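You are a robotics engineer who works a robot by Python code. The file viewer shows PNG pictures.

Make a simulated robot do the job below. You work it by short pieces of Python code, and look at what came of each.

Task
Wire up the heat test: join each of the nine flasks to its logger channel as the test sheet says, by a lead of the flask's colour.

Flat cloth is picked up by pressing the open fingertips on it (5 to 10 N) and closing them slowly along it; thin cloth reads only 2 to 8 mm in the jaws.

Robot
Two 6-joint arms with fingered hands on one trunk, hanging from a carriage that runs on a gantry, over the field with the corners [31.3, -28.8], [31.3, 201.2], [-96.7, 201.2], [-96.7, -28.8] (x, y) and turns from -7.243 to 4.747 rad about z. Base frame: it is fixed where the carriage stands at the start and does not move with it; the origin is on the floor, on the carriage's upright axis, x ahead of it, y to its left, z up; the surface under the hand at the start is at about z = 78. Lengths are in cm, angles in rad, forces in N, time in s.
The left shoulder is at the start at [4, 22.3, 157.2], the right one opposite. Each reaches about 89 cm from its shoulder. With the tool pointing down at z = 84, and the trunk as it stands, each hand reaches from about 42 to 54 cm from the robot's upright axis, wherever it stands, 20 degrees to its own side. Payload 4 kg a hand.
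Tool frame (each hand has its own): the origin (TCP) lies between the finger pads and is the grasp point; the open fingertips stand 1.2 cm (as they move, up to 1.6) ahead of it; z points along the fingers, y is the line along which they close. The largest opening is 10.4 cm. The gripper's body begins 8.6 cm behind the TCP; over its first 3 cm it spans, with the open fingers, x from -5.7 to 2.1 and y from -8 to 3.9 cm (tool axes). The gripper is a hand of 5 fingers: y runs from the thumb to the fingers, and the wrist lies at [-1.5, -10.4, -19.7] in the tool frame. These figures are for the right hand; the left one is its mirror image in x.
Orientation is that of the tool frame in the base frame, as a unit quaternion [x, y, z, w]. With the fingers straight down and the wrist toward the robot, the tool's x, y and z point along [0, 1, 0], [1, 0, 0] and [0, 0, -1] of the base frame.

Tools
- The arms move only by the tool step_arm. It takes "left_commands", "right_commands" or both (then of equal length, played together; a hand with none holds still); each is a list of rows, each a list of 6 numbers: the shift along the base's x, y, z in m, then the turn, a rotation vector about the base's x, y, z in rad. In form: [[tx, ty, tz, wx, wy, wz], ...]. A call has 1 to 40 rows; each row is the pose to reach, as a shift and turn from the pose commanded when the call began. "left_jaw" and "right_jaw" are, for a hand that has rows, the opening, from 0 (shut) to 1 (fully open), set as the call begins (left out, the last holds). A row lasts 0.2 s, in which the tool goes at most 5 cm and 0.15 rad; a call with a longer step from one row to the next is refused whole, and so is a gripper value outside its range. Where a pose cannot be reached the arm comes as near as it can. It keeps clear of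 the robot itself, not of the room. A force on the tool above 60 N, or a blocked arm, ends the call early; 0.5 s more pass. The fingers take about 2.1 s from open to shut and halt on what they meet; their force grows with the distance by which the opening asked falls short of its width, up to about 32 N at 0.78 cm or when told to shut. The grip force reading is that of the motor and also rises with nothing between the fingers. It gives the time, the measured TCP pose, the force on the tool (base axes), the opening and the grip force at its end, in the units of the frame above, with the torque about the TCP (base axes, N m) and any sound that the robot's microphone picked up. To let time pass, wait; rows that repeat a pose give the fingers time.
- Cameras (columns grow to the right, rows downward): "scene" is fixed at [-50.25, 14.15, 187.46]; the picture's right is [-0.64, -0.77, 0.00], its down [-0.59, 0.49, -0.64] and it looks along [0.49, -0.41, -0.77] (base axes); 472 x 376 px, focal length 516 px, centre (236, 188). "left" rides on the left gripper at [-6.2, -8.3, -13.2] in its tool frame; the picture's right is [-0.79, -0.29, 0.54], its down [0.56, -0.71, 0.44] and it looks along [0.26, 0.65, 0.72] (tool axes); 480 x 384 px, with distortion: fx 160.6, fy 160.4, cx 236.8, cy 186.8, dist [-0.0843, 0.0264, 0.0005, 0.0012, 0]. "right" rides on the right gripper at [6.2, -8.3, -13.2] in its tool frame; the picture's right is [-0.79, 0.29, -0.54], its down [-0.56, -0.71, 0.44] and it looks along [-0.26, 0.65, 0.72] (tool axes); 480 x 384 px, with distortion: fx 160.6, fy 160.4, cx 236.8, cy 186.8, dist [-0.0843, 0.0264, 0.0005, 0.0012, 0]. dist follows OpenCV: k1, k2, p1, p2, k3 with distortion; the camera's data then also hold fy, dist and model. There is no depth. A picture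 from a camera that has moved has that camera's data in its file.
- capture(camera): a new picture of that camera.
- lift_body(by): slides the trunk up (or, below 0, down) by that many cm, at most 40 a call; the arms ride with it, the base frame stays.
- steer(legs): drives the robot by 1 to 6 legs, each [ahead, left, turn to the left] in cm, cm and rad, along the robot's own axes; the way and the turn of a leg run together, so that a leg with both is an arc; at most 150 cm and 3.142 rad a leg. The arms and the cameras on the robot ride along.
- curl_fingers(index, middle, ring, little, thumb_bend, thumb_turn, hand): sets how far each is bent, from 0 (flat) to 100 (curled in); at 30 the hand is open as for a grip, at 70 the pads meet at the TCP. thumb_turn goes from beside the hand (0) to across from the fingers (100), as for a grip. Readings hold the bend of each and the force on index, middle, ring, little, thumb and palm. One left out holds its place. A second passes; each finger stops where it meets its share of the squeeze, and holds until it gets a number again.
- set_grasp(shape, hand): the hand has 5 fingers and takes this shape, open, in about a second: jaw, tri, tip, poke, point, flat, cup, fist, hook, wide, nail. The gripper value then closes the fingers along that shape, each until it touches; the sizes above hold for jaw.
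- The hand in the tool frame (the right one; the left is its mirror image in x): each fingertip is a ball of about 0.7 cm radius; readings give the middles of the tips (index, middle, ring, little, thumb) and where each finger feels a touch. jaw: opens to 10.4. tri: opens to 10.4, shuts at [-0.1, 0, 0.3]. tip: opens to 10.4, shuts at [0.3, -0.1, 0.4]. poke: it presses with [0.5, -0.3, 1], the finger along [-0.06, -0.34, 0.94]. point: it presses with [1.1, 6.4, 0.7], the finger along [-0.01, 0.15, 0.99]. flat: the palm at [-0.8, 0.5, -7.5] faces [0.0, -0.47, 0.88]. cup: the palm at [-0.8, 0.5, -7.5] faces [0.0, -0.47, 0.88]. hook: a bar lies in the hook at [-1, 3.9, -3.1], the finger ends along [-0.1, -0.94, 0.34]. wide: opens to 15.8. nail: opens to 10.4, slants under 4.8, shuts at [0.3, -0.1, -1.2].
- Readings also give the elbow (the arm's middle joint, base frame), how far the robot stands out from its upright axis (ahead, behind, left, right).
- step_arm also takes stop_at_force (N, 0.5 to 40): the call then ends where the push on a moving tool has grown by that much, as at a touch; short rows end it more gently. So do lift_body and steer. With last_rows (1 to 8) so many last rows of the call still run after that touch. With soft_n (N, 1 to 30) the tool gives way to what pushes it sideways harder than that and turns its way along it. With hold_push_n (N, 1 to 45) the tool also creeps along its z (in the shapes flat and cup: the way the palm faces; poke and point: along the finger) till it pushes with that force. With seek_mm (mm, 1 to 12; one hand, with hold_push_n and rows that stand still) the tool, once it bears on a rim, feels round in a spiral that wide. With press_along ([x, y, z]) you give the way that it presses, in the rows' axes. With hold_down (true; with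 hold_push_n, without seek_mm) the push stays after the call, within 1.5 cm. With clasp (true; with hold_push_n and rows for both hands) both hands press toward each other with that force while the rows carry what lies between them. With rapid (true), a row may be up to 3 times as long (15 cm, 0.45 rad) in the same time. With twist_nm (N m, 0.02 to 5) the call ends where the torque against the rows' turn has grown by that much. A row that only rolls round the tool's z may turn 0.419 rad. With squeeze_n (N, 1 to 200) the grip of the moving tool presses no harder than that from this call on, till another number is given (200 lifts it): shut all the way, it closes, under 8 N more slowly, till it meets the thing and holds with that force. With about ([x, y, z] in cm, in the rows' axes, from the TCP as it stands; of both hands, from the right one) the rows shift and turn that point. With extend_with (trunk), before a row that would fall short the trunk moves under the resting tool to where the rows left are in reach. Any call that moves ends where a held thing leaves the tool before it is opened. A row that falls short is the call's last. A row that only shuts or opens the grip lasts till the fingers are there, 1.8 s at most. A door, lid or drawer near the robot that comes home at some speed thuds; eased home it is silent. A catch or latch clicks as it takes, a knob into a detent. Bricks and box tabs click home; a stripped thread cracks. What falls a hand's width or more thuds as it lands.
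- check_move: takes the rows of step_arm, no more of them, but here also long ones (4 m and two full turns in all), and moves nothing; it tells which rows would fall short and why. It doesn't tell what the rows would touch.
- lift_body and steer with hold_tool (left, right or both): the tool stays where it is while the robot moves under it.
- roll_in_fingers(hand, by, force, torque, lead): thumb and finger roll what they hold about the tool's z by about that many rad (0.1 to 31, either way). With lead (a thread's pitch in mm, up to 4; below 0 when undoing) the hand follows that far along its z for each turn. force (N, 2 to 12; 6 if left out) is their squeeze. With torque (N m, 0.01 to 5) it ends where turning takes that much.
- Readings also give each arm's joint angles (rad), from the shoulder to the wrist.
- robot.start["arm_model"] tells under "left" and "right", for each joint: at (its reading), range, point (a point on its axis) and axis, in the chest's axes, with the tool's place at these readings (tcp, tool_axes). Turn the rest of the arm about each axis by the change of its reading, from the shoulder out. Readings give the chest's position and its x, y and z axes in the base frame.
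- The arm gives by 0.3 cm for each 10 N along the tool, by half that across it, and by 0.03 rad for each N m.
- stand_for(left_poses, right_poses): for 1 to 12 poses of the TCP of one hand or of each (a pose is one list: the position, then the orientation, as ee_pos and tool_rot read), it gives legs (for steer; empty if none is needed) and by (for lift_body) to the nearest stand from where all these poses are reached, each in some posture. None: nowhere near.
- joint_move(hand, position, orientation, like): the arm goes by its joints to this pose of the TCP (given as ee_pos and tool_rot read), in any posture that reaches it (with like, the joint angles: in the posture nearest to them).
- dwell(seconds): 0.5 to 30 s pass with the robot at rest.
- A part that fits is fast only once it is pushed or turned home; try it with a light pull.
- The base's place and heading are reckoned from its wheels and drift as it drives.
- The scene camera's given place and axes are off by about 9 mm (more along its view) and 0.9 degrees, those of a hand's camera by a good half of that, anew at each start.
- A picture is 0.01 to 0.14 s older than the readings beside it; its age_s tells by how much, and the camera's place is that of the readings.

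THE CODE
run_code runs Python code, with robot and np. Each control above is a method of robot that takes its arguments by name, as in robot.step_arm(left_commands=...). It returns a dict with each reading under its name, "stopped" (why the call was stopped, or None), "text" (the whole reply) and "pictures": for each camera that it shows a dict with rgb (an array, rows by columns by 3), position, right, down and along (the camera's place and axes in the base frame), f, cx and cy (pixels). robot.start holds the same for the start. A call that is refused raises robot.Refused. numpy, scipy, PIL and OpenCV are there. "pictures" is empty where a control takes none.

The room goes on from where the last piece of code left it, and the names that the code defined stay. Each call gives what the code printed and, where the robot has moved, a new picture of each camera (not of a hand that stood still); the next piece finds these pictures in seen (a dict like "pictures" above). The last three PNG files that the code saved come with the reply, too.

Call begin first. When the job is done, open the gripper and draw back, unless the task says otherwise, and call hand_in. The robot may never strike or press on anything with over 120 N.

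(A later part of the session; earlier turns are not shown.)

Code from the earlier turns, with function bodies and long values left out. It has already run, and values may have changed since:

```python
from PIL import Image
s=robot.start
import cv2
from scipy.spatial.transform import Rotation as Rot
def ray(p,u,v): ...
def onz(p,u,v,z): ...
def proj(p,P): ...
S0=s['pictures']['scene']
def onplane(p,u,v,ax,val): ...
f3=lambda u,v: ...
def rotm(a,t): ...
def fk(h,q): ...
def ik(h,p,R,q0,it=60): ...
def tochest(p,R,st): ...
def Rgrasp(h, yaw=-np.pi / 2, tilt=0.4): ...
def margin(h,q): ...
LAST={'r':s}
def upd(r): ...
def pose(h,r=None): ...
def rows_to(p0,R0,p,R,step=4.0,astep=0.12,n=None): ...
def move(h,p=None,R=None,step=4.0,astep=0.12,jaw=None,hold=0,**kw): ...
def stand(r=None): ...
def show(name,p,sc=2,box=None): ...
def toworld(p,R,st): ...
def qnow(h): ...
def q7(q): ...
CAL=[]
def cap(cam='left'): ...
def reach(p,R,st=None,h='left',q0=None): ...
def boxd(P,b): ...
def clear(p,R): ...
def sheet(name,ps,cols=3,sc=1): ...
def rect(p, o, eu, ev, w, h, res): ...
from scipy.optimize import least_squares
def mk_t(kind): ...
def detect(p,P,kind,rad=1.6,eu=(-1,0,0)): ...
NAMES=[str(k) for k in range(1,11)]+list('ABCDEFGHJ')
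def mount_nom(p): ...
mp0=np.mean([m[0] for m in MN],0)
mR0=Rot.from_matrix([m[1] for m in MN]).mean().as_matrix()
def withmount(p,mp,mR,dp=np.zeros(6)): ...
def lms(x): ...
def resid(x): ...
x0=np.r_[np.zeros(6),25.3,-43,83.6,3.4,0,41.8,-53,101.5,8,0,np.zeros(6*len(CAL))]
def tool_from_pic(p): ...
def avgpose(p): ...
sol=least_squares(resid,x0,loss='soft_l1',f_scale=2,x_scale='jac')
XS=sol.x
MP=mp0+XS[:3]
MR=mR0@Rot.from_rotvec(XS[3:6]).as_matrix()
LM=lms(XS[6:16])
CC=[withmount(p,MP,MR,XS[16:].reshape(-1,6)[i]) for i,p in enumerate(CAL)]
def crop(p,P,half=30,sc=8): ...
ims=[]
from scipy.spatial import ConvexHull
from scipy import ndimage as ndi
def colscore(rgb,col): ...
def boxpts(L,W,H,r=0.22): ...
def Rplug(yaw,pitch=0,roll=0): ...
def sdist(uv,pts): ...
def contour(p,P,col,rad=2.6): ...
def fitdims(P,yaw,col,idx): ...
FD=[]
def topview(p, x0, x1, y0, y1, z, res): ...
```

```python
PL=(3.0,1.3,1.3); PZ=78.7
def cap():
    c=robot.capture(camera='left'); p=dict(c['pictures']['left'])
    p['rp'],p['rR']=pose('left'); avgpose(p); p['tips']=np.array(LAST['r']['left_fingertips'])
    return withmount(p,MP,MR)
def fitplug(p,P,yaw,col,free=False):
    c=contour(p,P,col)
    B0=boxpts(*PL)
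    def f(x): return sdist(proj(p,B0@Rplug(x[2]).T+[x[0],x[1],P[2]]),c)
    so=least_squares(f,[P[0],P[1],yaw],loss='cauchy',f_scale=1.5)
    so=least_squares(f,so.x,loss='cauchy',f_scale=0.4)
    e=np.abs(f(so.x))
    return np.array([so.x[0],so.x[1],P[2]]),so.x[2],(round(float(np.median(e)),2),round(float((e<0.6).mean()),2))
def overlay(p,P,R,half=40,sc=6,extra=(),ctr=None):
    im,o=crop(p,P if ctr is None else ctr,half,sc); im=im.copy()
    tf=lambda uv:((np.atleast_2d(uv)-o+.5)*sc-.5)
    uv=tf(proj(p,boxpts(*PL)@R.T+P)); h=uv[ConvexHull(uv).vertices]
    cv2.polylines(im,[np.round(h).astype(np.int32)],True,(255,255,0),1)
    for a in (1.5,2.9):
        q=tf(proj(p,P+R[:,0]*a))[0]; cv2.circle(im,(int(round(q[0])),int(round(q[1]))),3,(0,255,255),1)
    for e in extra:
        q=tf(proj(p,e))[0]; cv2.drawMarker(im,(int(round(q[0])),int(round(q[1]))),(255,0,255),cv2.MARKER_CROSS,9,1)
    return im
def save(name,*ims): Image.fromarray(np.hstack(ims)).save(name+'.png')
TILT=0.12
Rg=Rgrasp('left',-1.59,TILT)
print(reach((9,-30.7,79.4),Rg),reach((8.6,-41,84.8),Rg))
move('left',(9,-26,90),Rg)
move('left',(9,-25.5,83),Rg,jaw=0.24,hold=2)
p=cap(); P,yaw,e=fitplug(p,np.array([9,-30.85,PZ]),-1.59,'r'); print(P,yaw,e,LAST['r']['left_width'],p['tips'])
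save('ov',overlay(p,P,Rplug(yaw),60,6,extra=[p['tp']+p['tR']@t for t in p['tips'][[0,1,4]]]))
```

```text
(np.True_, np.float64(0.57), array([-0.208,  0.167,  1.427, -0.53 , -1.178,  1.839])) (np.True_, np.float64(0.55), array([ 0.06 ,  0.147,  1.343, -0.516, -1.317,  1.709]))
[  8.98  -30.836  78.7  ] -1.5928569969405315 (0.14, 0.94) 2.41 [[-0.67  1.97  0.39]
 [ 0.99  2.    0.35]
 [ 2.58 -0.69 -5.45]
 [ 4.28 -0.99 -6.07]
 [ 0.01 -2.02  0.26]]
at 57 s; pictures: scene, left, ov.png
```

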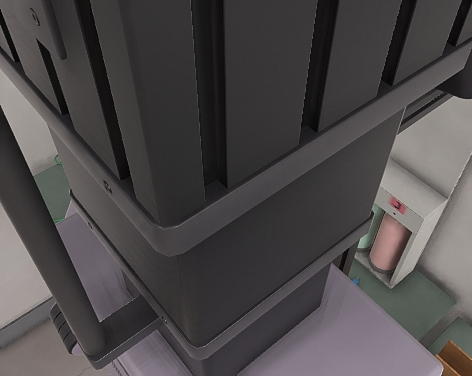

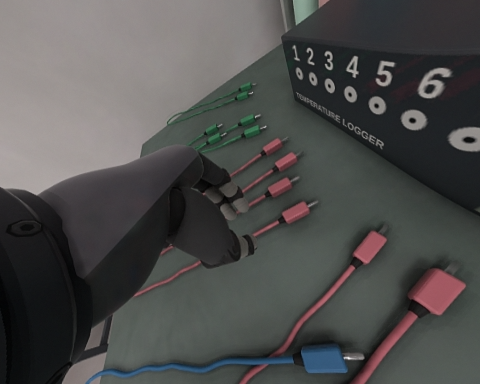

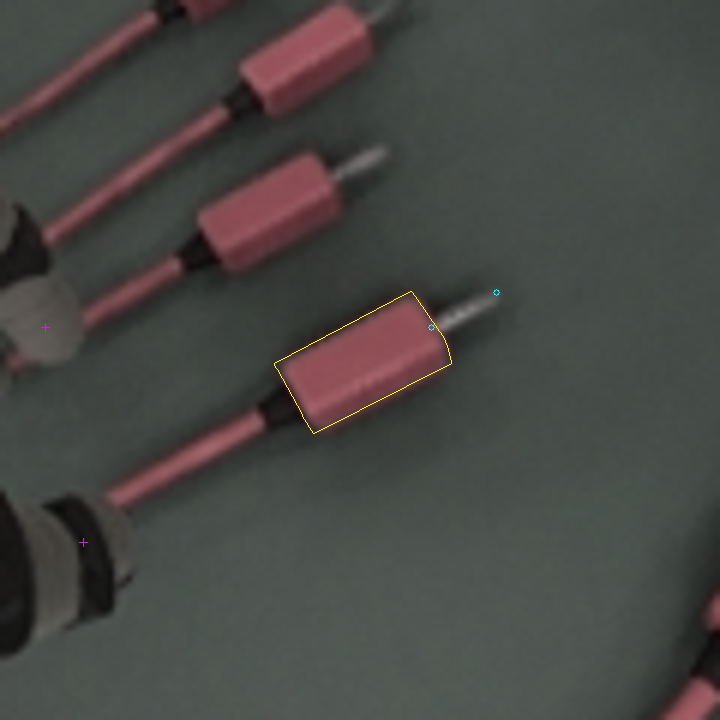

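```python
EST={}
def reset_est(): EST['p'],EST['R']=pose('left')
reset_est()
def blend(pm,Rm,g):
    EST['p']=EST['p']+g*(pm-EST['p']); EST['R']=Rot.from_rotvec(g*Rot.from_matrix(Rm@EST['R'].T).as_rotvec()).as_matrix()@EST['R']
def mv(p=None,R=None,step=4.0,astep=0.12,jaw=None,hold=1,free=True,via=(),**kw):
    p0,R0=EST['p'],EST['R']
    p=p0 if p is None else np.array(p,float); R=R0 if R is None else R
    rows=[]; pa,Ra=p0,R0
    for pb,Rb in list(via)+[(p,R)]:
        pb=np.array(pb,float); Rb=Ra if Rb is None else Rb
        w=Rot.from_matrix(Rb@Ra.T).as_rotvec(); n=max(1,int(np.ceil(max(np.linalg.norm(pb-pa)/step,np.linalg.norm(w)/astep))))
        for k in range(1,n+1):
            Rk=Rot.from_rotvec(w*k/n).as_matrix()@Ra
            rows.append([float(v) for v in np.r_[(pa+(pb-pa)*k/n-p0)/100,Rot.from_matrix(Rk@R0.T).as_rotvec()]])
        pa,Ra=pb,Rb
    rows+=[rows[-1]]*hold
    a={'left_commands':rows}
    if jaw is not None: a['left_jaw']=jaw
    r=upd(robot.step_arm(**a,**kw))
    pm,Rm=pose('left'); e=np.linalg.norm(pm-p); ea=np.linalg.norm(Rot.from_matrix(R@Rm.T).as_rotvec())
    if r['stopped'] or e>0.45 or ea>0.04:
        reset_est()
        if not r['stopped']: print('  off by',(pm-p).round(2),round(ea,3))
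    else:
        EST['p'],EST['R']=p,R
        if free: blend(pm,Rm,0.35)
    return r
def rd(r=None):
    r=r or LAST['r']; print('t',r['time_s'],'pos',r['left_ee_pos'],'F',r['left_force'],'T',r['left_ft_torque'],'w',r['left_width'],'ff',r['left_finger forces'],[ (k,v) for k,v in r.items() if 'sound' in k or 'heard' in k])
def grasp_pose(P,yaw,tilt=None,fw=0.2,z=79.36):
    R=Rgrasp('left',yaw,TILT if tilt is None else tilt); f=np.array([np.cos(yaw),np.sin(yaw),0])
    g=np.array(P)-f*fw+R[:,1]*0.06; g[2]=z; return g,R
g,Rg=grasp_pose(P,yaw)
mv(g+[0,0,2.2],Rg); rd()
r=mv(g+[0,0,-0.5],Rg,step=0.25,stop_at_force=2.5); print(r['text'])
p=cap(); save('ov',overlay(p,P,Rplug(yaw),40,10,extra=[p['tp']+p['tR']@t for t in p['tips'][[0,1,4]]]))
print(p['tp'],p['tp']+p['tips']@p['tR'].T)
```

```text
t 58.1 pos [9.15, -30.71, 81.5] F [0.0, 0.0, 0.4] T [-0.03, 0.01, 0.04] w 2.38 ff [0.1, 0.0, 0.0, 0.0, 0.0, 0.0] []
STOPPED: stopped in row 10 (left hand): the force on the tool changed by as much as was asked; the commanded pose now lies on the row's line, as far along as the tool got
time_s: 60.5
left_ee_pos: [9.25, -30.76, 79.65]
left_tool_rot: [0.714, 0.697, -0.046, 0.043]
left_force: [-0.3, 0.1, 0.4]
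left_ft_torque: [0.02, -0.05, -0.01]
left_width: 2.36
left_finger_force: 0.0
left_shape: tri
left_bend: [61.0, 61.0, 95.0, 96.0, 61.0, 100.0]
left_finger forces: [0.0, 0.6, 0.0, 0.0, 0.0, 0.1]
left_fingertips: [[-0.67, 1.97, 0.39], [1.0, 1.83, 0.3], [2.58, -0.69, -5.45], [4.28, -0.99, -6.07], [-0.04, -2.09, 0.28]]
left_touch: [-, [1.05, 3.35, 0.21], -, -, -]
left_joint angles: [-0.213, 0.175, 0.0, 1.442, -0.517, -1.178, 1.831]
left_elbow: [-6.81, 2.74, 108.38]
right_ee_pos: [-65.75, -39.76, 112.56]
right_tool_rot: [0.998, -0.004, -0.05, 0.028]
right_force: [0.1, 0.3, -1.1]
right_ft_torque: [-0.04, -0.02, 0.01]
right_width: 10.37
right_finger_force: 0.0
right_shape: jaw
right_bend: [30.0, 30.0, 30.0, 30.0, 30.0, 98.0]
right_finger forces: [0.0, 0.1, 0.0, 0.1, 0.1, 0.0]
right_fingertips: [[1.11, 5.79, 0.22], [-0.96, 5.91, 0.29], [-3.07, 5.91, 0.1], [-5.56, 5.42, -1.84], [-0.05, -5.85, 0.2]]
right_joint angles: [0.098, 0.091, 0.0, 2.402, -0.003, -1.798, -0.012]
right_elbow: [-61.02, -7.19, 108.51]
left joints allow a turn about the tool's z of: [4.363, -1.571]
trunk travel left (down, up): [-59.5, 20.5]
robot x, y, heading: [-35.01, 2.91, -1.578]
stands out: [50.1, 9.4, 50.4, 36.3]
chest position: [-35.2, 2.77, 142.22]
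chest axes: [[-0.0066, -1.0, 0.0001], [1.0, -0.0066, 0.0], [0.0, 0.0001, 1.0]]
stopped in row 10 (left hand): the force on the tool changed by as much as was asked; the commanded pose now lies on the row's line, as far along as the tool got
[  9.224 -30.746  79.61 ] [[ 11.175 -31.508  79.3  ]
 [ 11.076 -29.837  79.181]
 [  8.631 -27.491  84.698]
 [  8.375 -25.721  85.102]
 [  7.132 -30.769  79.344]]
at 61 s; pictures: scene, left, ov.png
```

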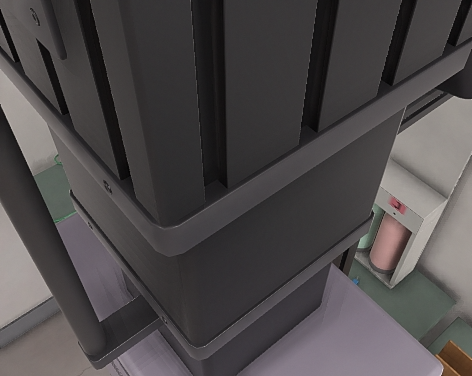

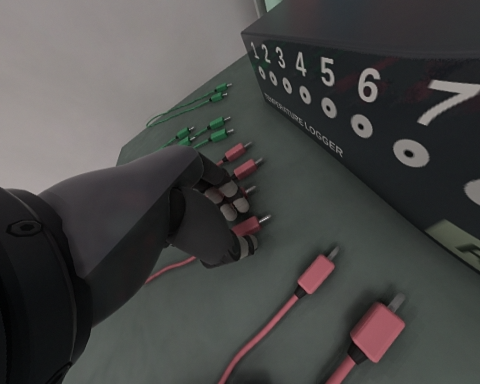

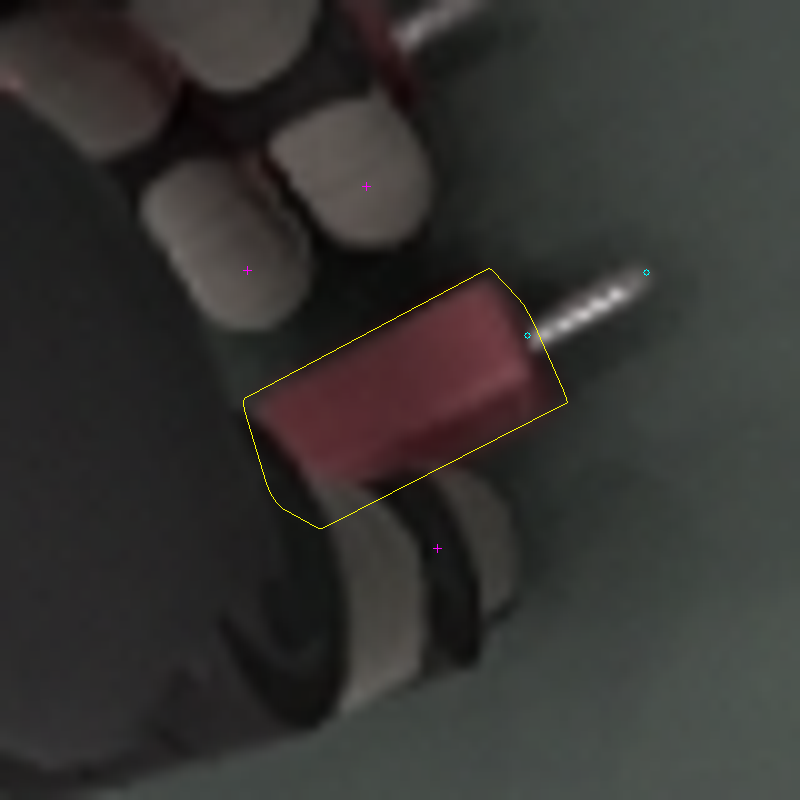

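```python
mv(EST['p']+[0,6,9],via=[(EST['p']+[0,0,3],None)])
ims=[]
for sh in ('tri','tip','nail'):
    upd(robot.set_grasp(shape=sh,hand='left'))
    mv(jaw=0.14,hold=3)
    p=cap(); tR,tp=p['tR'],p['tp']; print(sh,LAST['r']['left_width'],p['tips'].tolist())
    im=rect(p,tp+tR@[-0.75,-8,-10],tR[:,1],tR[:,2],16,13,38); im=np.clip(im.astype(float)*1.7,0,255).astype(np.uint8)
    for k in range(17): im[::6,min(k*38,im.shape[1]-1)]=(255,255,0) if k!=8 else (255,0,0)
    for k in range(14): im[min(k*38,im.shape[0]-1),::6]=(255,255,0) if k!=10 else (255,0,0)
    ims.append(im)
save('fing',*ims)
```

```text
tri 1.24 [[-0.75, 1.37, 0.36], [1.01, 1.37, 0.41], [2.58, -0.69, -5.45], [4.23, -1.08, -6.19], [-0.02, -1.57, 0.33]]
tip 1.43 [[-0.66, 1.22, 0.43], [0.96, -0.4, -4.66], [2.58, -0.69, -5.45], [4.23, -1.08, -6.19], [0.02, -1.49, 0.27]]
nail 1.39 [[-0.74, 1.4, -1.18], [0.96, -0.4, -4.66], [2.58, -0.69, -5.45], [4.29, -0.9, -6.23], [0.09, -1.59, -1.3]]
at 73 s; pictures: scene, left, fing.png
```

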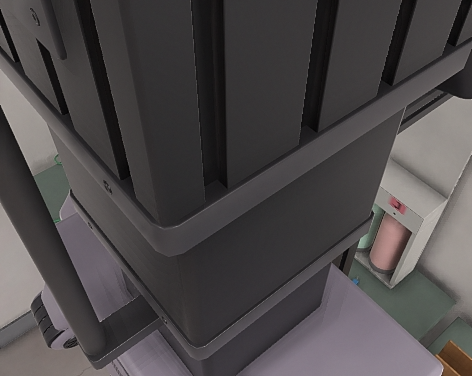

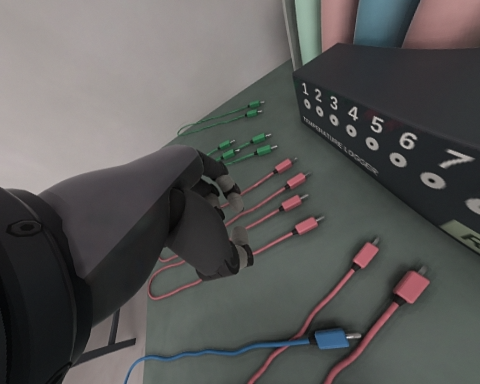

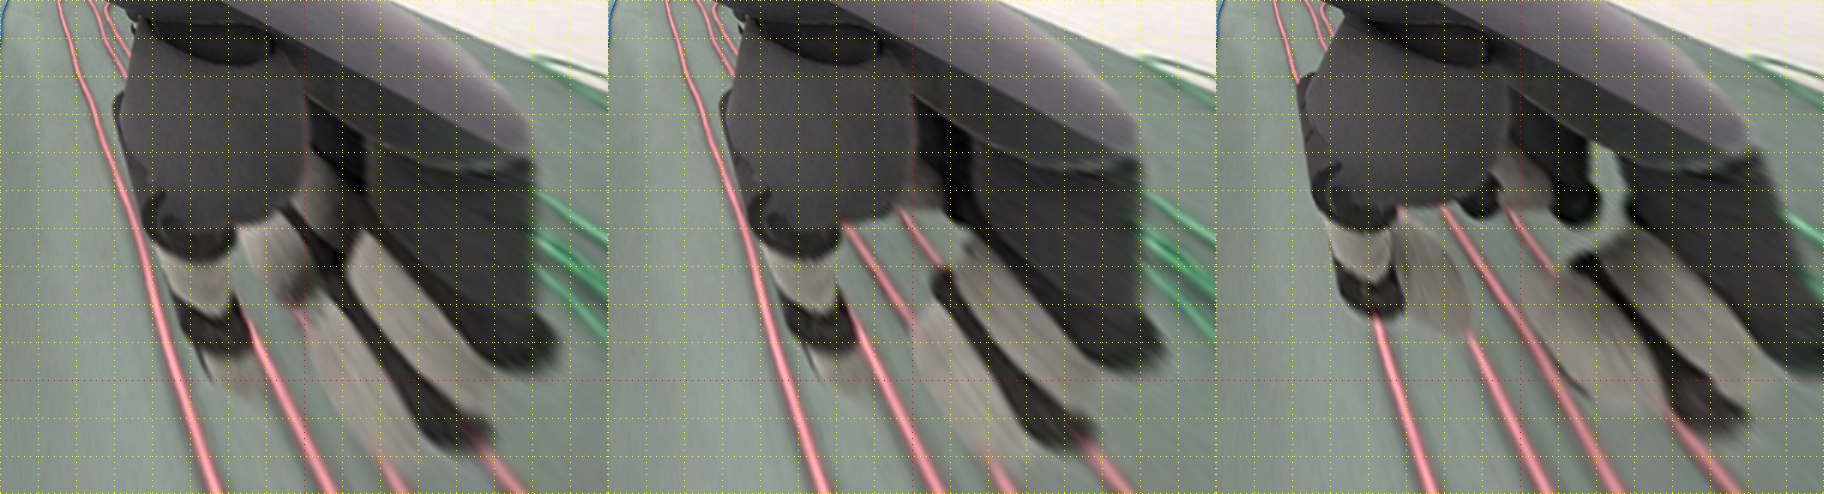

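```python
def grid(im,x0,x1,y0,y1,res,stp=10):
    im=im.copy()
    for x in range(int(np.ceil(x0/stp))*stp,int(x1),stp):
        u=int((x1-x)*res)
        if u<im.shape[1]: im[::5,u]=(255,255,0); cv2.putText(im,str(x),(u+2,12),0,0.45,(255,255,0),1)
    for y in range(int(np.ceil(y0/stp))*stp,int(y1),stp):
        v=int((y-y0)*res); im[v,::5]=(255,255,0); cv2.putText(im,str(y),(2,v-2),0,0.45,(255,255,0),1)
    return im
B=(-45,70,-58,12)
Image.fromarray(grid(topview(S0,*B,78.3,13),*B,13)).save('map1.png')
Image.fromarray(grid(topview(s['pictures']['right'],*B,78.3,13),*B,13)).save('map2.png')
```

```text
at 73 s; pictures: map1.png, map2.png
```

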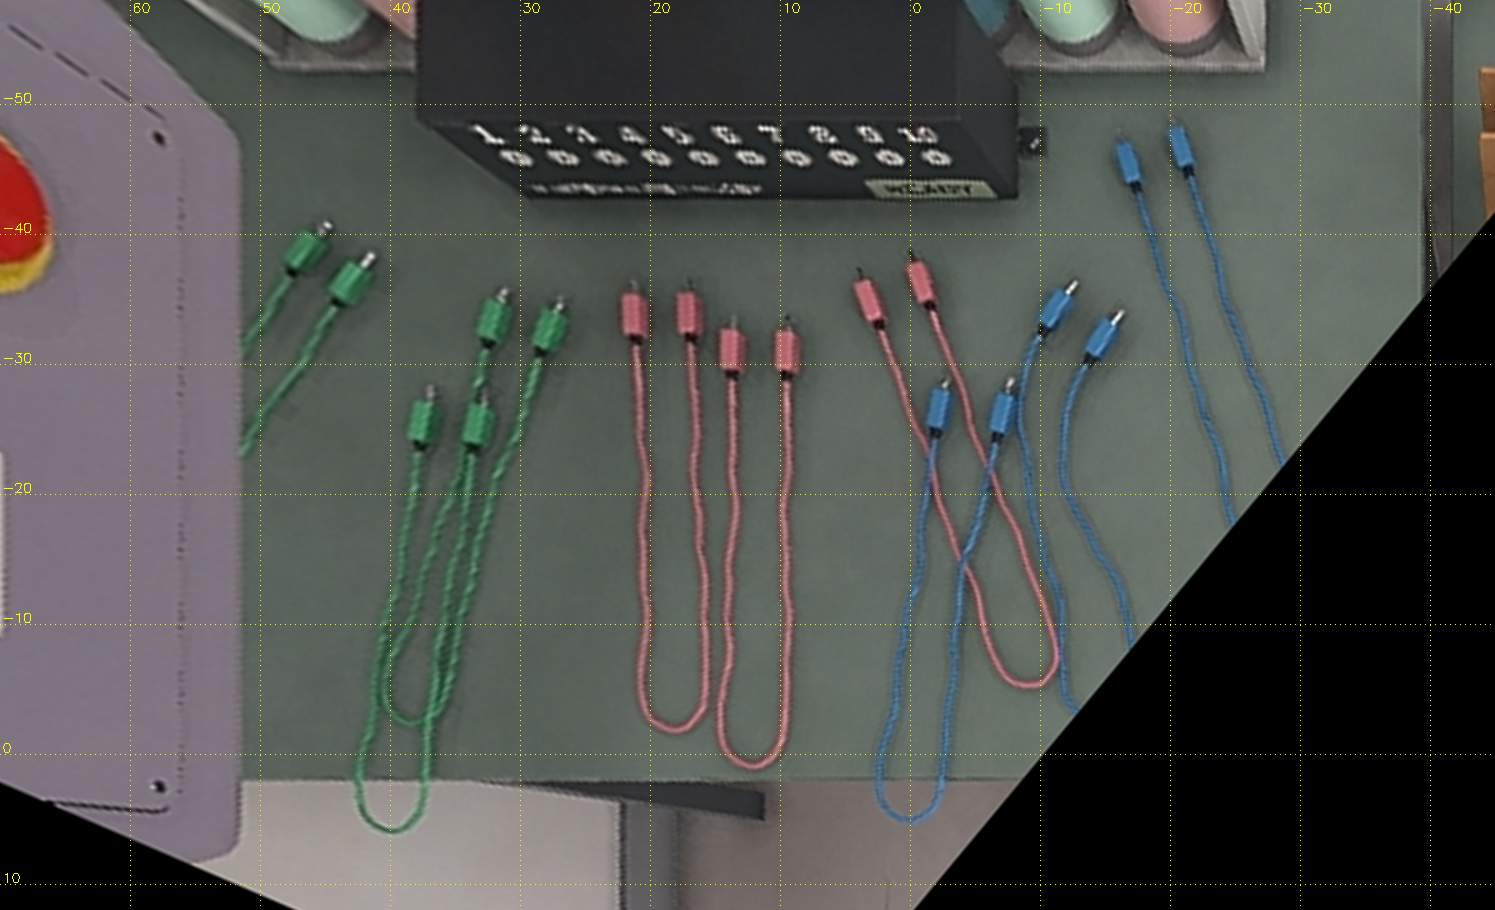

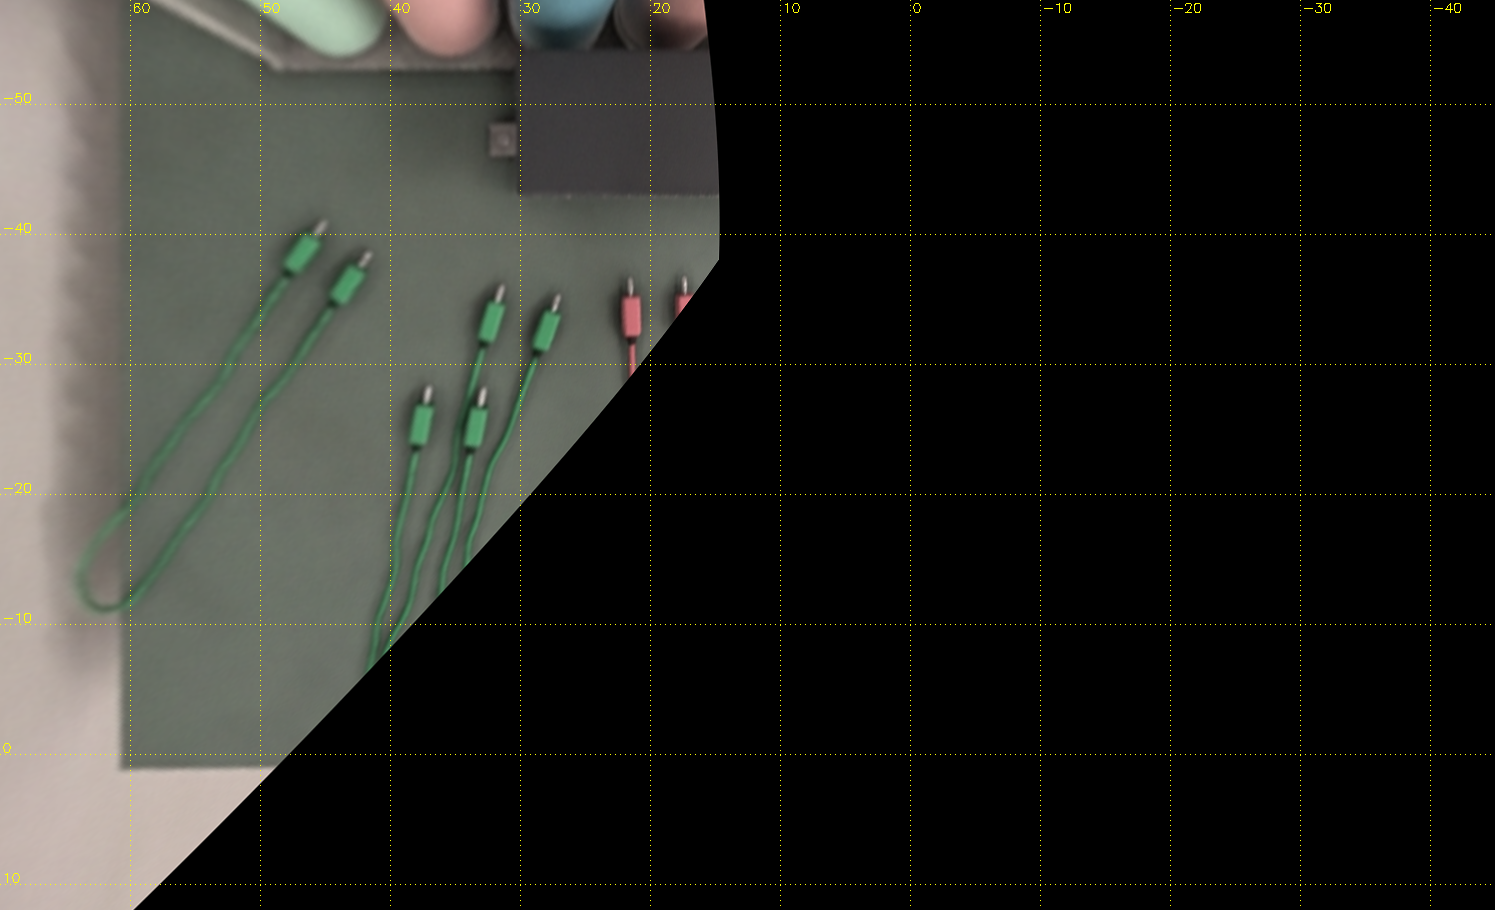

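```python
upd(robot.set_grasp(shape='tri',hand='left'))
def look(P,yaw,col,back=5,z=83.5,jaw=0.22,travel=None):
    P=np.array([P[0],P[1],PZ]); f=np.array([np.cos(yaw),np.sin(yaw),0])
    h=P-f*back; h[2]=z; R=Rgrasp('left',yaw,TILT)
    ok,m,q=reach(h,R); assert ok and m>0.1,(ok,m,q)
    via=[]
    if travel: via=[([EST['p'][0],EST['p'][1],max(travel,EST['p'][2])],None),([h[0],h[1],travel],R)]
    mv(h,R,jaw=jaw,hold=3,via=via)
    p=cap(); P1,y1,e=fitplug(p,P,yaw,col); print('plug',P1,round(y1,3),e)
    save('ov',overlay(p,P1,Rplug(y1),50,7)); return P1,y1,e,p
def descend(P,yaw,fw=0.2,zlow=79.0,side=0.0):
    g,R=grasp_pose(P,yaw,fw=fw); g=g+R[:,1]*side
    mv(g+[0,0,2.0],R,hold=2); mv(g+[0,0,1.2],R,hold=1)
    g[2]=zlow
    r=mv(g,R,step=0.2,stop_at_force=2.5,hold=0); rd(); print(r.get('left_touch'))
print(reach((21.2,-33.4,79.4),Rgrasp('left',-1.57,TILT)),reach((25.7,-41,84.8),rotm([0,-1,0],0.35)@Rgrasp('left',-1.57,TILT)))
print(rotm([0,-1,0],0.35)@Rgrasp('left',-1.57,TILT))
P,yaw,e,p=look((21.0,-33.6),-1.57,'r',travel=88)
descend(P,yaw)
p=cap(); save('ov2',overlay(p,P,Rplug(yaw),40,10,extra=[p['tp']+p['tR']@t for t in p['tips'][[0,1,4]]]))
print(p['tp'],p['tp']+p['tips']@p['tR'].T)
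```

```text
(np.True_, np.float64(0.8), array([-0.074,  0.399,  1.181, -0.294, -1.046,  1.807])) (np.True_, np.float64(0.75), array([ 0.173,  0.35 ,  0.882, -0.768, -1.041,  1.96 ]))
[[ 0.04   0.939  0.341]
 [ 0.993  0.001 -0.12 ]
 [-0.113  0.343 -0.933]]
plug [ 20.747 -33.636  78.7  ] -1.547 (0.12, 0.93)
STOPPED: stopped in row 8 (left hand): the force on the tool changed by as much as was asked; the commanded pose now lies on the row's line, as far along as the tool got
t 80.7 pos [21.0, -33.33, 79.34] F [0.3, 0.7, 0.9] T [0.03, -0.02, 0.02] w 2.3 ff [0.0, 1.1, 0.0, 0.0, 0.1, 0.1] []
[None, [1.32, 1.68, 1.13], None, None, None]
[ 20.966 -33.351  79.313] [[ 22.923 -34.012  78.971]
 [ 22.684 -32.334  78.81 ]
 [ 20.183 -30.161  84.416]
 [ 19.794 -28.555  84.948]
 [ 19.178 -33.425  79.039]]
at 81 s; pictures: scene, left, ov.png, ov2.png
```

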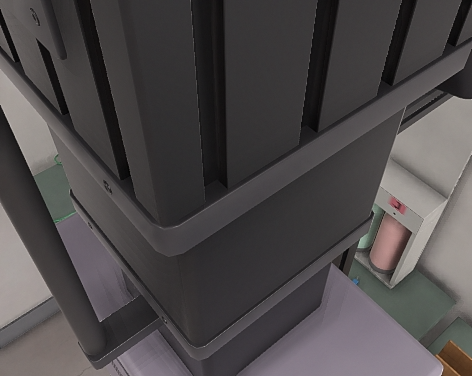

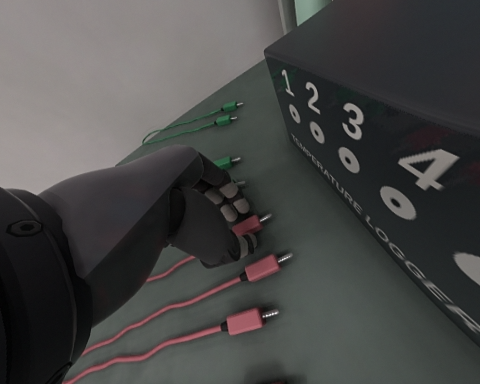

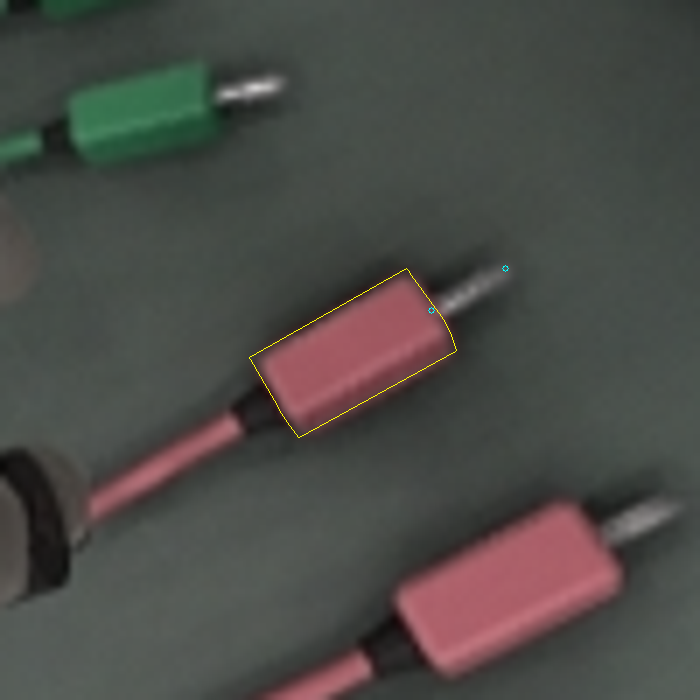

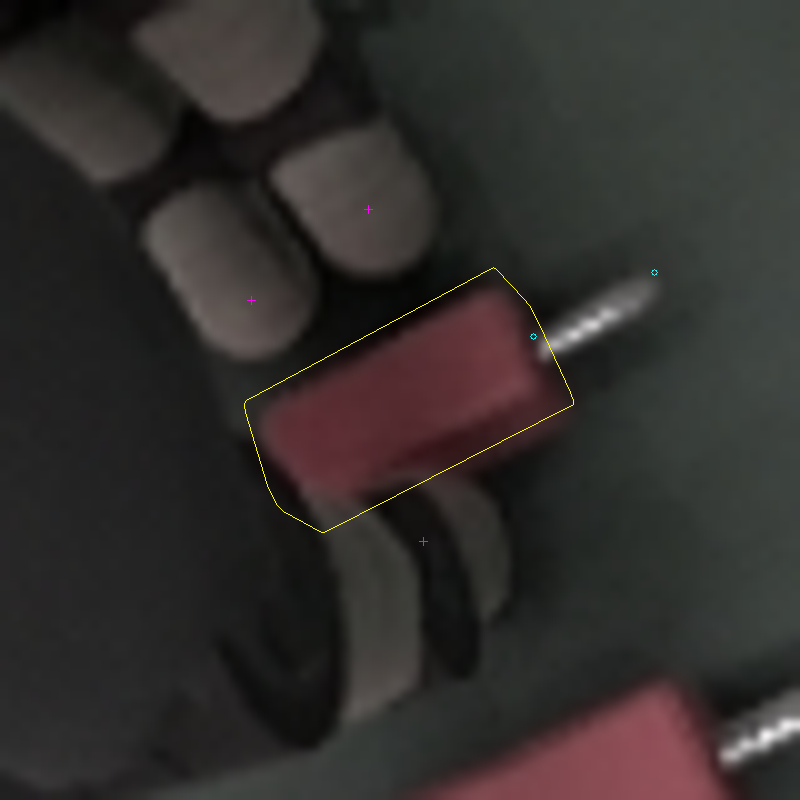

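```python
mv(EST['p']+[-0.15,-0.15,0.03],hold=1)
r=mv(jaw=0.0,hold=3,free=False,squeeze_n=20); print(r['text'].split('right_ee_pos')[0])
pg=cap()
r=mv(EST['p']+[0,0,4],step=0.8,hold=2); rd(); print(r['left_fingertips'],r.get('left_touch'))
ph=cap()
Pt=pg['tR'].T@(P-pg['tp']); Rt=pg['tR'].T@Rplug(yaw); print(Pt,Rt)
save('ov',overlay(pg,P,Rplug(yaw),36,10),overlay(ph,ph['tp']+ph['tR']@Pt,ph['tR']@Rt,36,10))
```

```text
time_s: 83.4
left_ee_pos: [20.67, -33.54, 79.3]
left_tool_rot: [0.698, 0.714, -0.04, 0.044]
left_force: [-0.9, -0.5, 0.8]
left_mean force: [0.06, -0.19, 0.81]
left_ft_torque: [-0.01, -0.03, 0.01]
left_width: 0.76
left_finger_force: 20.2
left_shape: tri
left_bend: [67.0, 68.0, 100.0, 100.0, 66.0, 100.0]
left_finger forces: [9.1, 10.2, 0.0, 0.0, 19.0, 0.1]
left_fingertips: [[-0.59, 1.03, 0.42], [1.0, 0.99, 0.43], [2.65, -0.68, -6.18], [4.19, -0.94, -6.63], [-0.09, -1.18, 0.14]]
left_touch: [[-0.74, 0.59, 0.4], [0.98, 0.5, 0.42], -, -, [-0.01, -0.7, 0.37]]
left_joint angles: [-0.066, 0.384, 0.0, 1.183, -0.311, -1.068, 1.827]
left_elbow: [-0.2, -2.39, 109.88]

t 85.0 pos [20.67, -33.53, 83.25] F [0.0, -1.4, -0.4] T [-0.03, -0.06, -0.01] w 0.75 ff [9.0, 9.6, 0.1, 0.0, 18.7, 0.0] []
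[[-0.59, 1.03, 0.42], [1.0, 0.99, 0.43], [2.67, -0.52, -6.57], [4.32, -0.81, -7.07], [-0.09, -1.18, 0.14]] [[-0.67, 0.56, 0.44], [1.04, 0.51, 0.42], None, None, [0.03, -0.69, 0.15]]
[-0.037  0.063  0.602] [[-0.993 -0.    -0.119]
 [-0.     1.     0.004]
 [ 0.119  0.004 -0.993]]
at 85 s; pictures: scene, left, ov.png
```

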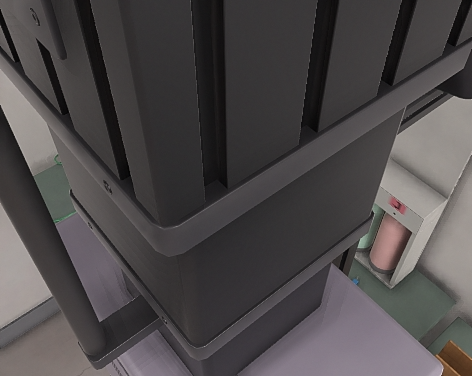

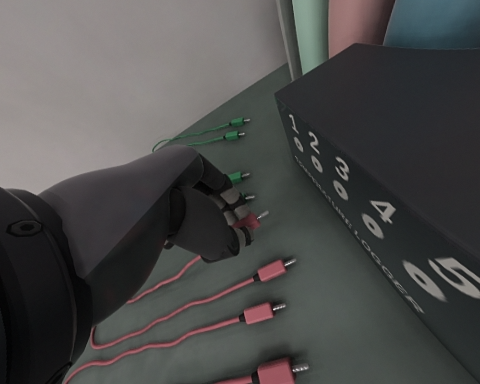

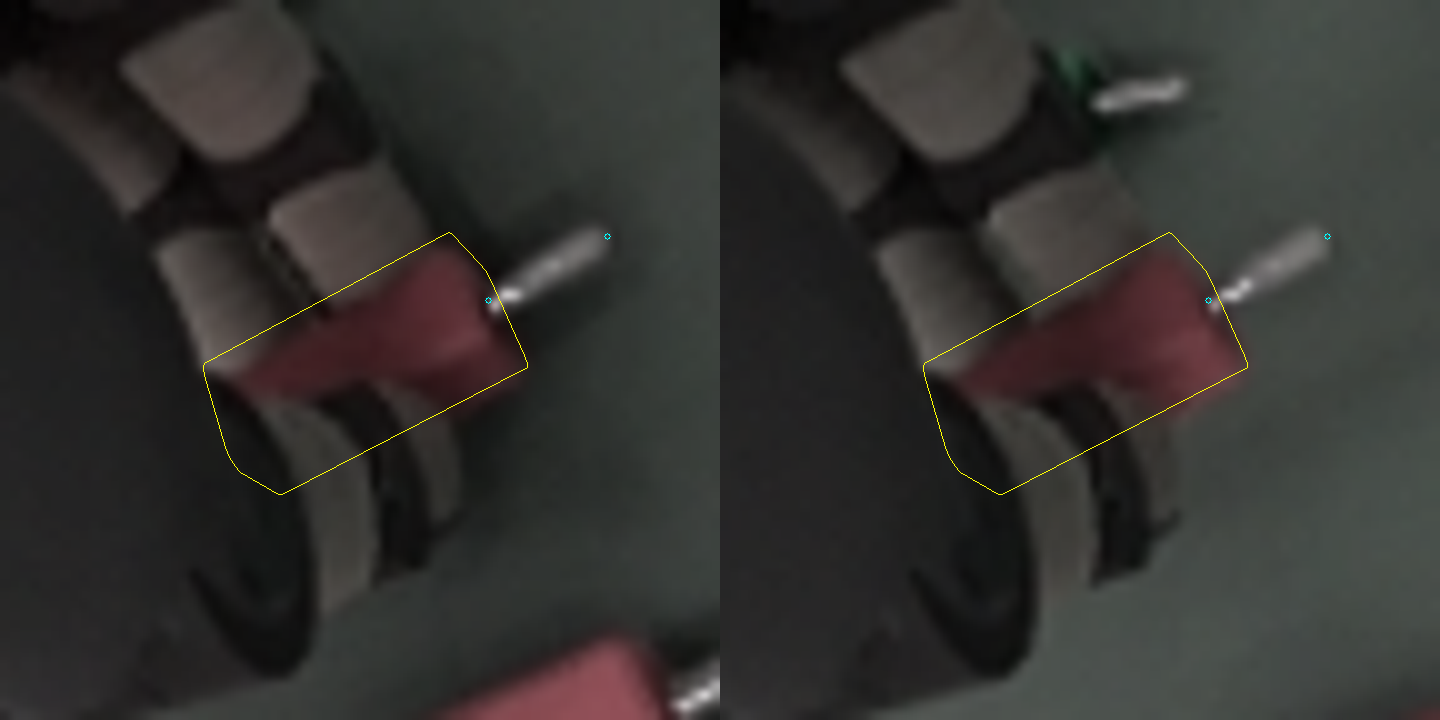

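```python
def findpin(p,Pt,Rt):
    # returns pixel of the pin's tip and of a point near its root
    W=lambda a:proj(p,p['tp']+p['tR']@(Pt+Rt[:,0]*a))[0]
    a,b=W(1.5),W(2.9); d=(b-a)/np.linalg.norm(b-a); n=np.array([-d[1],d[0]]); L=np.linalg.norm(b-a)
    S,T=np.meshgrid(np.arange(0,L+8,0.25),np.arange(-6,6.01,0.25))
    uv=a+S[...,None]*d+T[...,None]*n
    im=cv2.remap(p['rgb'].astype(np.float32),uv[...,0].astype(np.float32),uv[...,1].astype(np.float32),cv2.INTER_CUBIC)
    g=im.min(2); bg=np.median(g[:,S[0]>4]); w=np.clip(g-bg,0,35)
    cols=(S[0]>0.3*L)&(S[0]<0.8*L); ww=np.clip(w[:,cols]-8,0,None)
    c=(ww*T[:,cols]).sum(0)/(ww.sum(0)+1e-6); k=np.polyfit(S[0,cols],c,1)
    prof=np.array([np.interp(np.polyval(k,s_),T[:,0],w[:,i]) for i,s_ in enumerate(S[0])])
    ref=np.median(prof[cols][-8:]); i=np.where(cols)[0][-1]
    while i<len(prof)-1 and prof[i]>0.45*ref: i+=1
    st=S[0,i]; sm=0.55*L
    return a+st*d+np.polyval(k,st)*n, a+sm*d+np.polyval(k,sm)*n, k[0], ref
def inhand(p,Pt0,Rt0,pin=None):
    tip,mid,sl,ref=findpin(p,Pt0,Rt0) if pin is None else pin
    t=p['tips']; yc=(t[0,1]+t[1,1])/4+t[4,1]/2; yawf=(t[0,1]-t[1,1])/1.6
    def mk(x): return Pt0+Rt0@x[:3],Rt0@Rplug(x[3],x[4])
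    def f(x):
        Pt,Rt=mk(x); W=lambda a:proj(p,p['tp']+p['tR']@(Pt+Rt[:,0]*a))[0]
        a,b=W(1.5),W(2.9); d=(b-a)/np.linalg.norm(b-a); n=np.array([-d[1],d[0]])
        return np.r_[(b-tip)@d/0.8,(b-tip)@n/0.4,(a-mid)@n/0.25,(Pt[1]-yc)/0.05,(Rt[1,0]-yawf)/0.04,Rt[1,0]/0.05,x[0]/0.15,x[2]/0.1,x[4]/0.035]
    so=least_squares(f,np.zeros(5)); Pt,Rt=mk(so.x)
    print('inhand d',so.x,'res',f(so.x).round(1),'pin ref',round(float(ref)),'tip',Pt+Rt[:,0]*2.9)
    return Pt,Rt
def hand_ov(p,Pt,Rt,extra=()): return overlay(p,p['tp']+p['tR']@Pt,p['tR']@Rt,32,10,extra=extra)
Pt1,Rt1=inhand(ph,Pt,Rt)
HELD={'Pt':Pt1,'Rt':Rt1}
OFF={'d':np.zeros(3),'yaw':0.0}   # reckoned = Rz(yaw)(world - C0) + C0 + d
C0=np.array([10,-45,0.])
def w2r(P,o=None):
    o=o or OFF; return rotm([0,0,1],o['yaw'])@(np.array(P,float)-C0)+C0+o['d']
USED=set()
def register(p,rad=1.2,minsc=0.88,syaw=0.003,sd=0.5,upd_=True,names=None):
    obs=[]; eu=rotm([0,0,1],OFF['yaw'])@[-1,0,0]
    for n in names or NAMES:
        if n in USED: continue
        d=detect(p,w2r(LM[n]),'ring' if n.isdigit() else 'dot',rad,eu)
        if d and d[1]>minsc: obs.append((n,d[0],d[1]))
    if not obs: print('no landmarks'); return None
    def f(x):
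        o={'d':x[:3],'yaw':x[3]}; q=withmount(p,MP,MR,np.r_[0,0,0,x[4:6],0])
        return np.r_[np.concatenate([(proj(q,w2r(LM[n],o))[0]-uv)/0.15 for n,uv,_ in obs]),(x[:2]-OFF['d'][:2])/sd,x[2]/0.12,(x[3]-OFF['yaw'])/syaw,x[4:6]/0.0015]
    so=least_squares(f,np.r_[OFF['d'],OFF['yaw'],0,0],loss='soft_l1',f_scale=2,x_scale=[.1,.1,.1,.002,.002,.002])
    o={'d':so.x[:3],'yaw':so.x[3]}
    print('reg',[n for n,_,_ in obs],'d',o['d'],'yaw',round(o['yaw'],4),'rms',round(float(np.sqrt(np.mean(f(so.x)[:2*len(obs)]**2))*0.15),2))
    if upd_: OFF.update(o)
    return o
def inspose(name,gap,roll=0.0,pitch=0.0,dx=0,dz=0):
    # tool pose with the pin's tip `gap` before the socket's face
    Rp=Rplug(-np.pi/2+OFF['yaw'],pitch,roll); R=Rp@HELD['Rt'].T
    tip=w2r(LM[name]+[dx,gap,dz])
    return tip-R@(HELD['Pt']+HELD['Rt'][:,0]*2.9),R
ROLL=0.3
pp,Rp=inspose('1',6.5,ROLL); print(pp,Rp,reach(pp,Rp))
mv(pp,Rp,step=2,hold=3); p=cap(); register(p); rd()
Pt2,Rt2=inhand(p,Pt,Rt)
save('ov',hand_ov(ph,Pt1,Rt1),hand_ov(p,Pt2,Rt2))
```

```text
inhand d [ 0.004 -0.132  0.035  0.033  0.012] res [-0.   0.2  0.1  0.3  0.2  0.7  0.   0.4  0.3] pin ref 35 tip [-2.926  0.027  0.879]
[ 25.567 -33.265  84.745] [[ 0.063  0.954  0.294]
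 [ 0.994 -0.033 -0.107]
 [-0.093  0.299 -0.95 ]] (np.True_, np.float64(0.82), array([-0.108,  0.422,  1.211, -0.604, -1.105,  1.907]))
reg ['1', '2', '3'] d [-0.013 -0.055 -0.02 ] yaw 0.0001 rms 0.04
t 86.3 pos [25.57, -33.31, 84.76] F [0.1, 0.2, -0.5] T [-0.02, 0.03, -0.03] w 0.75 ff [9.1, 9.6, 0.0, 0.0, 18.7, 0.1] []
inhand d [-0.018 -0.128  0.043  0.017  0.001] res [ 0.1 -1.3  1.1  0.4 -0.2  0.3 -0.1  0.4  0. ] pin ref 33 tip [-2.903 -0.019  0.9  ]
at 86 s; pictures: scene, left, ov.png
```

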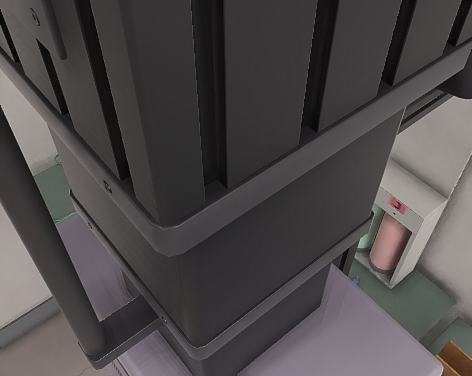

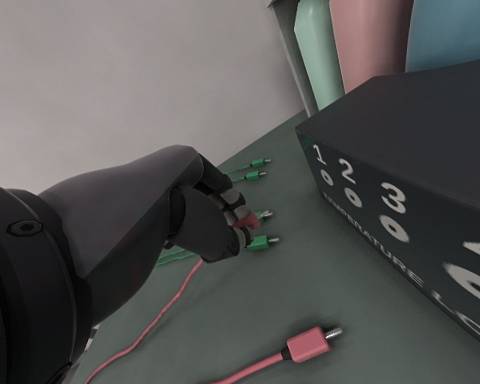

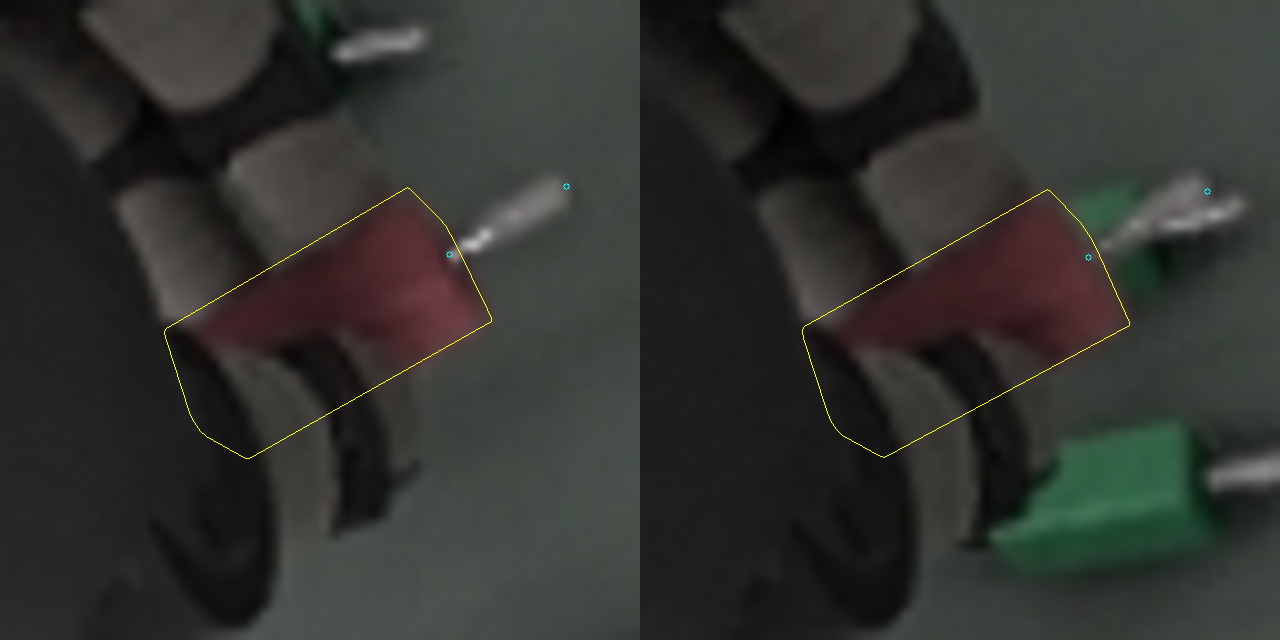

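```python
def tipnow(p=None):
    tp,tR=(p['tp'],p['tR']) if p else pose('left')
    T=tp+tR@(HELD['Pt']+HELD['Rt'][:,0]*2.9)
    return rotm([0,0,1],-OFF['yaw'])@(T-OFF['d']-C0)+C0
pp,Rp=inspose('1',0.6,ROLL); mv(pp,Rp,step=1.2,hold=3,squeeze_n=28); p1=cap(); print('tip-socket',tipnow(p1)-LM['1']); rd()
pp,Rp=inspose('1',-1.0,ROLL); r=mv(pp,Rp,step=0.15,hold=0,stop_at_force=4,free=False); p2=cap(); print('tip-socket',tipnow(p2)-LM['1']); rd()
save('ov',hand_ov(p1,HELD['Pt'],HELD['Rt'],[w2r(LM['1'])]),hand_ov(p2,HELD['Pt'],HELD['Rt'],[w2r(LM['1'])]))
```

```text
tip-socket [-0.172  0.637  0.132]
t 88.1 pos [25.49, -39.17, 84.88] F [-0.4, -0.8, -0.7] T [-0.03, -0.07, -0.02] w 0.69 ff [12.9, 13.3, 0.1, 0.0, 26.3, 0.0] []
STOPPED: stopped in row 8 (left hand): the force on the tool changed by as much as was asked; the commanded pose now lies on the row's line, as far along as the tool got
tip-socket [-0.098 -0.285  0.015]
t 90.2 pos [25.42, -40.16, 84.69] F [-0.4, 1.2, 0.9] T [-0.05, 0.03, 0.02] w 0.68 ff [14.3, 12.6, 0.0, 0.0, 26.1, 0.0] []
at 90 s; pictures: scene, left, ov.png
```

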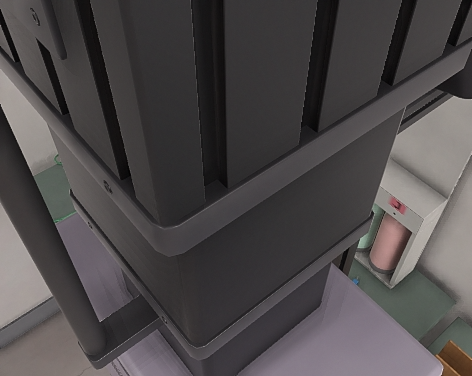

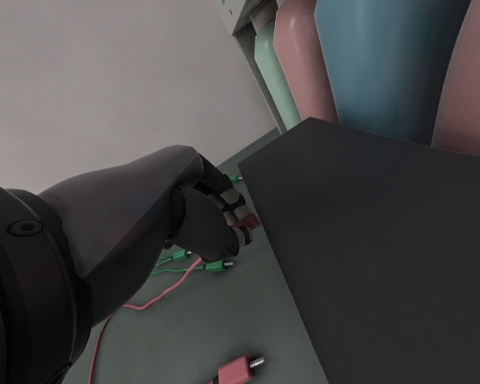

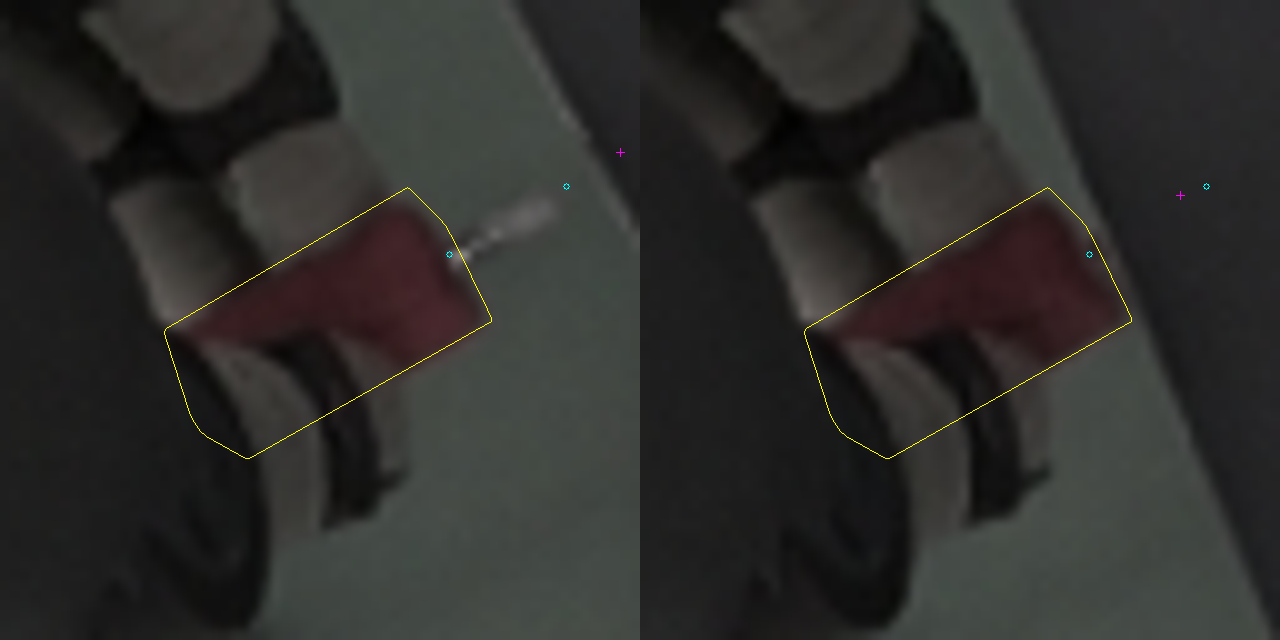

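```python
pp,Rp=inspose('1',3.0,ROLL); mv(pp,Rp,step=1.0,hold=3); p=cap(); print(p['tips'],LAST['r']['left_touch']); rd()
Pt2,Rt2=inhand(p,Pt,Rt)
save('ov',hand_ov(p,HELD['Pt'],HELD['Rt']),hand_ov(p,Pt2,Rt2))
```

```text
[[-0.58  1.04  0.44]
 [ 1.    0.99  0.43]
 [ 2.65 -0.4  -6.43]
 [ 4.26 -0.7  -7.02]
 [ 0.1  -1.16  0.13]] [[-0.73, 0.58, 0.4], [1.0, 0.56, 0.4], None, None, [0.13, -0.63, 0.26]]
t 91.7 pos [25.57, -36.71, 84.88] F [0.8, 0.5, 0.8] T [-0.01, -0.02, 0.0] w 0.68 ff [13.4, 12.7, 0.0, 0.0, 26.2, 0.1] []
inhand d [ 0.001 -0.126  0.021  0.026  0.005] res [-0.  -0.1  0.2  0.2 -0.1  0.5  0.   0.2  0.1] pin ref 35 tip [-2.921  0.013  0.913]
at 92 s; pictures: scene, left, ov.png
```

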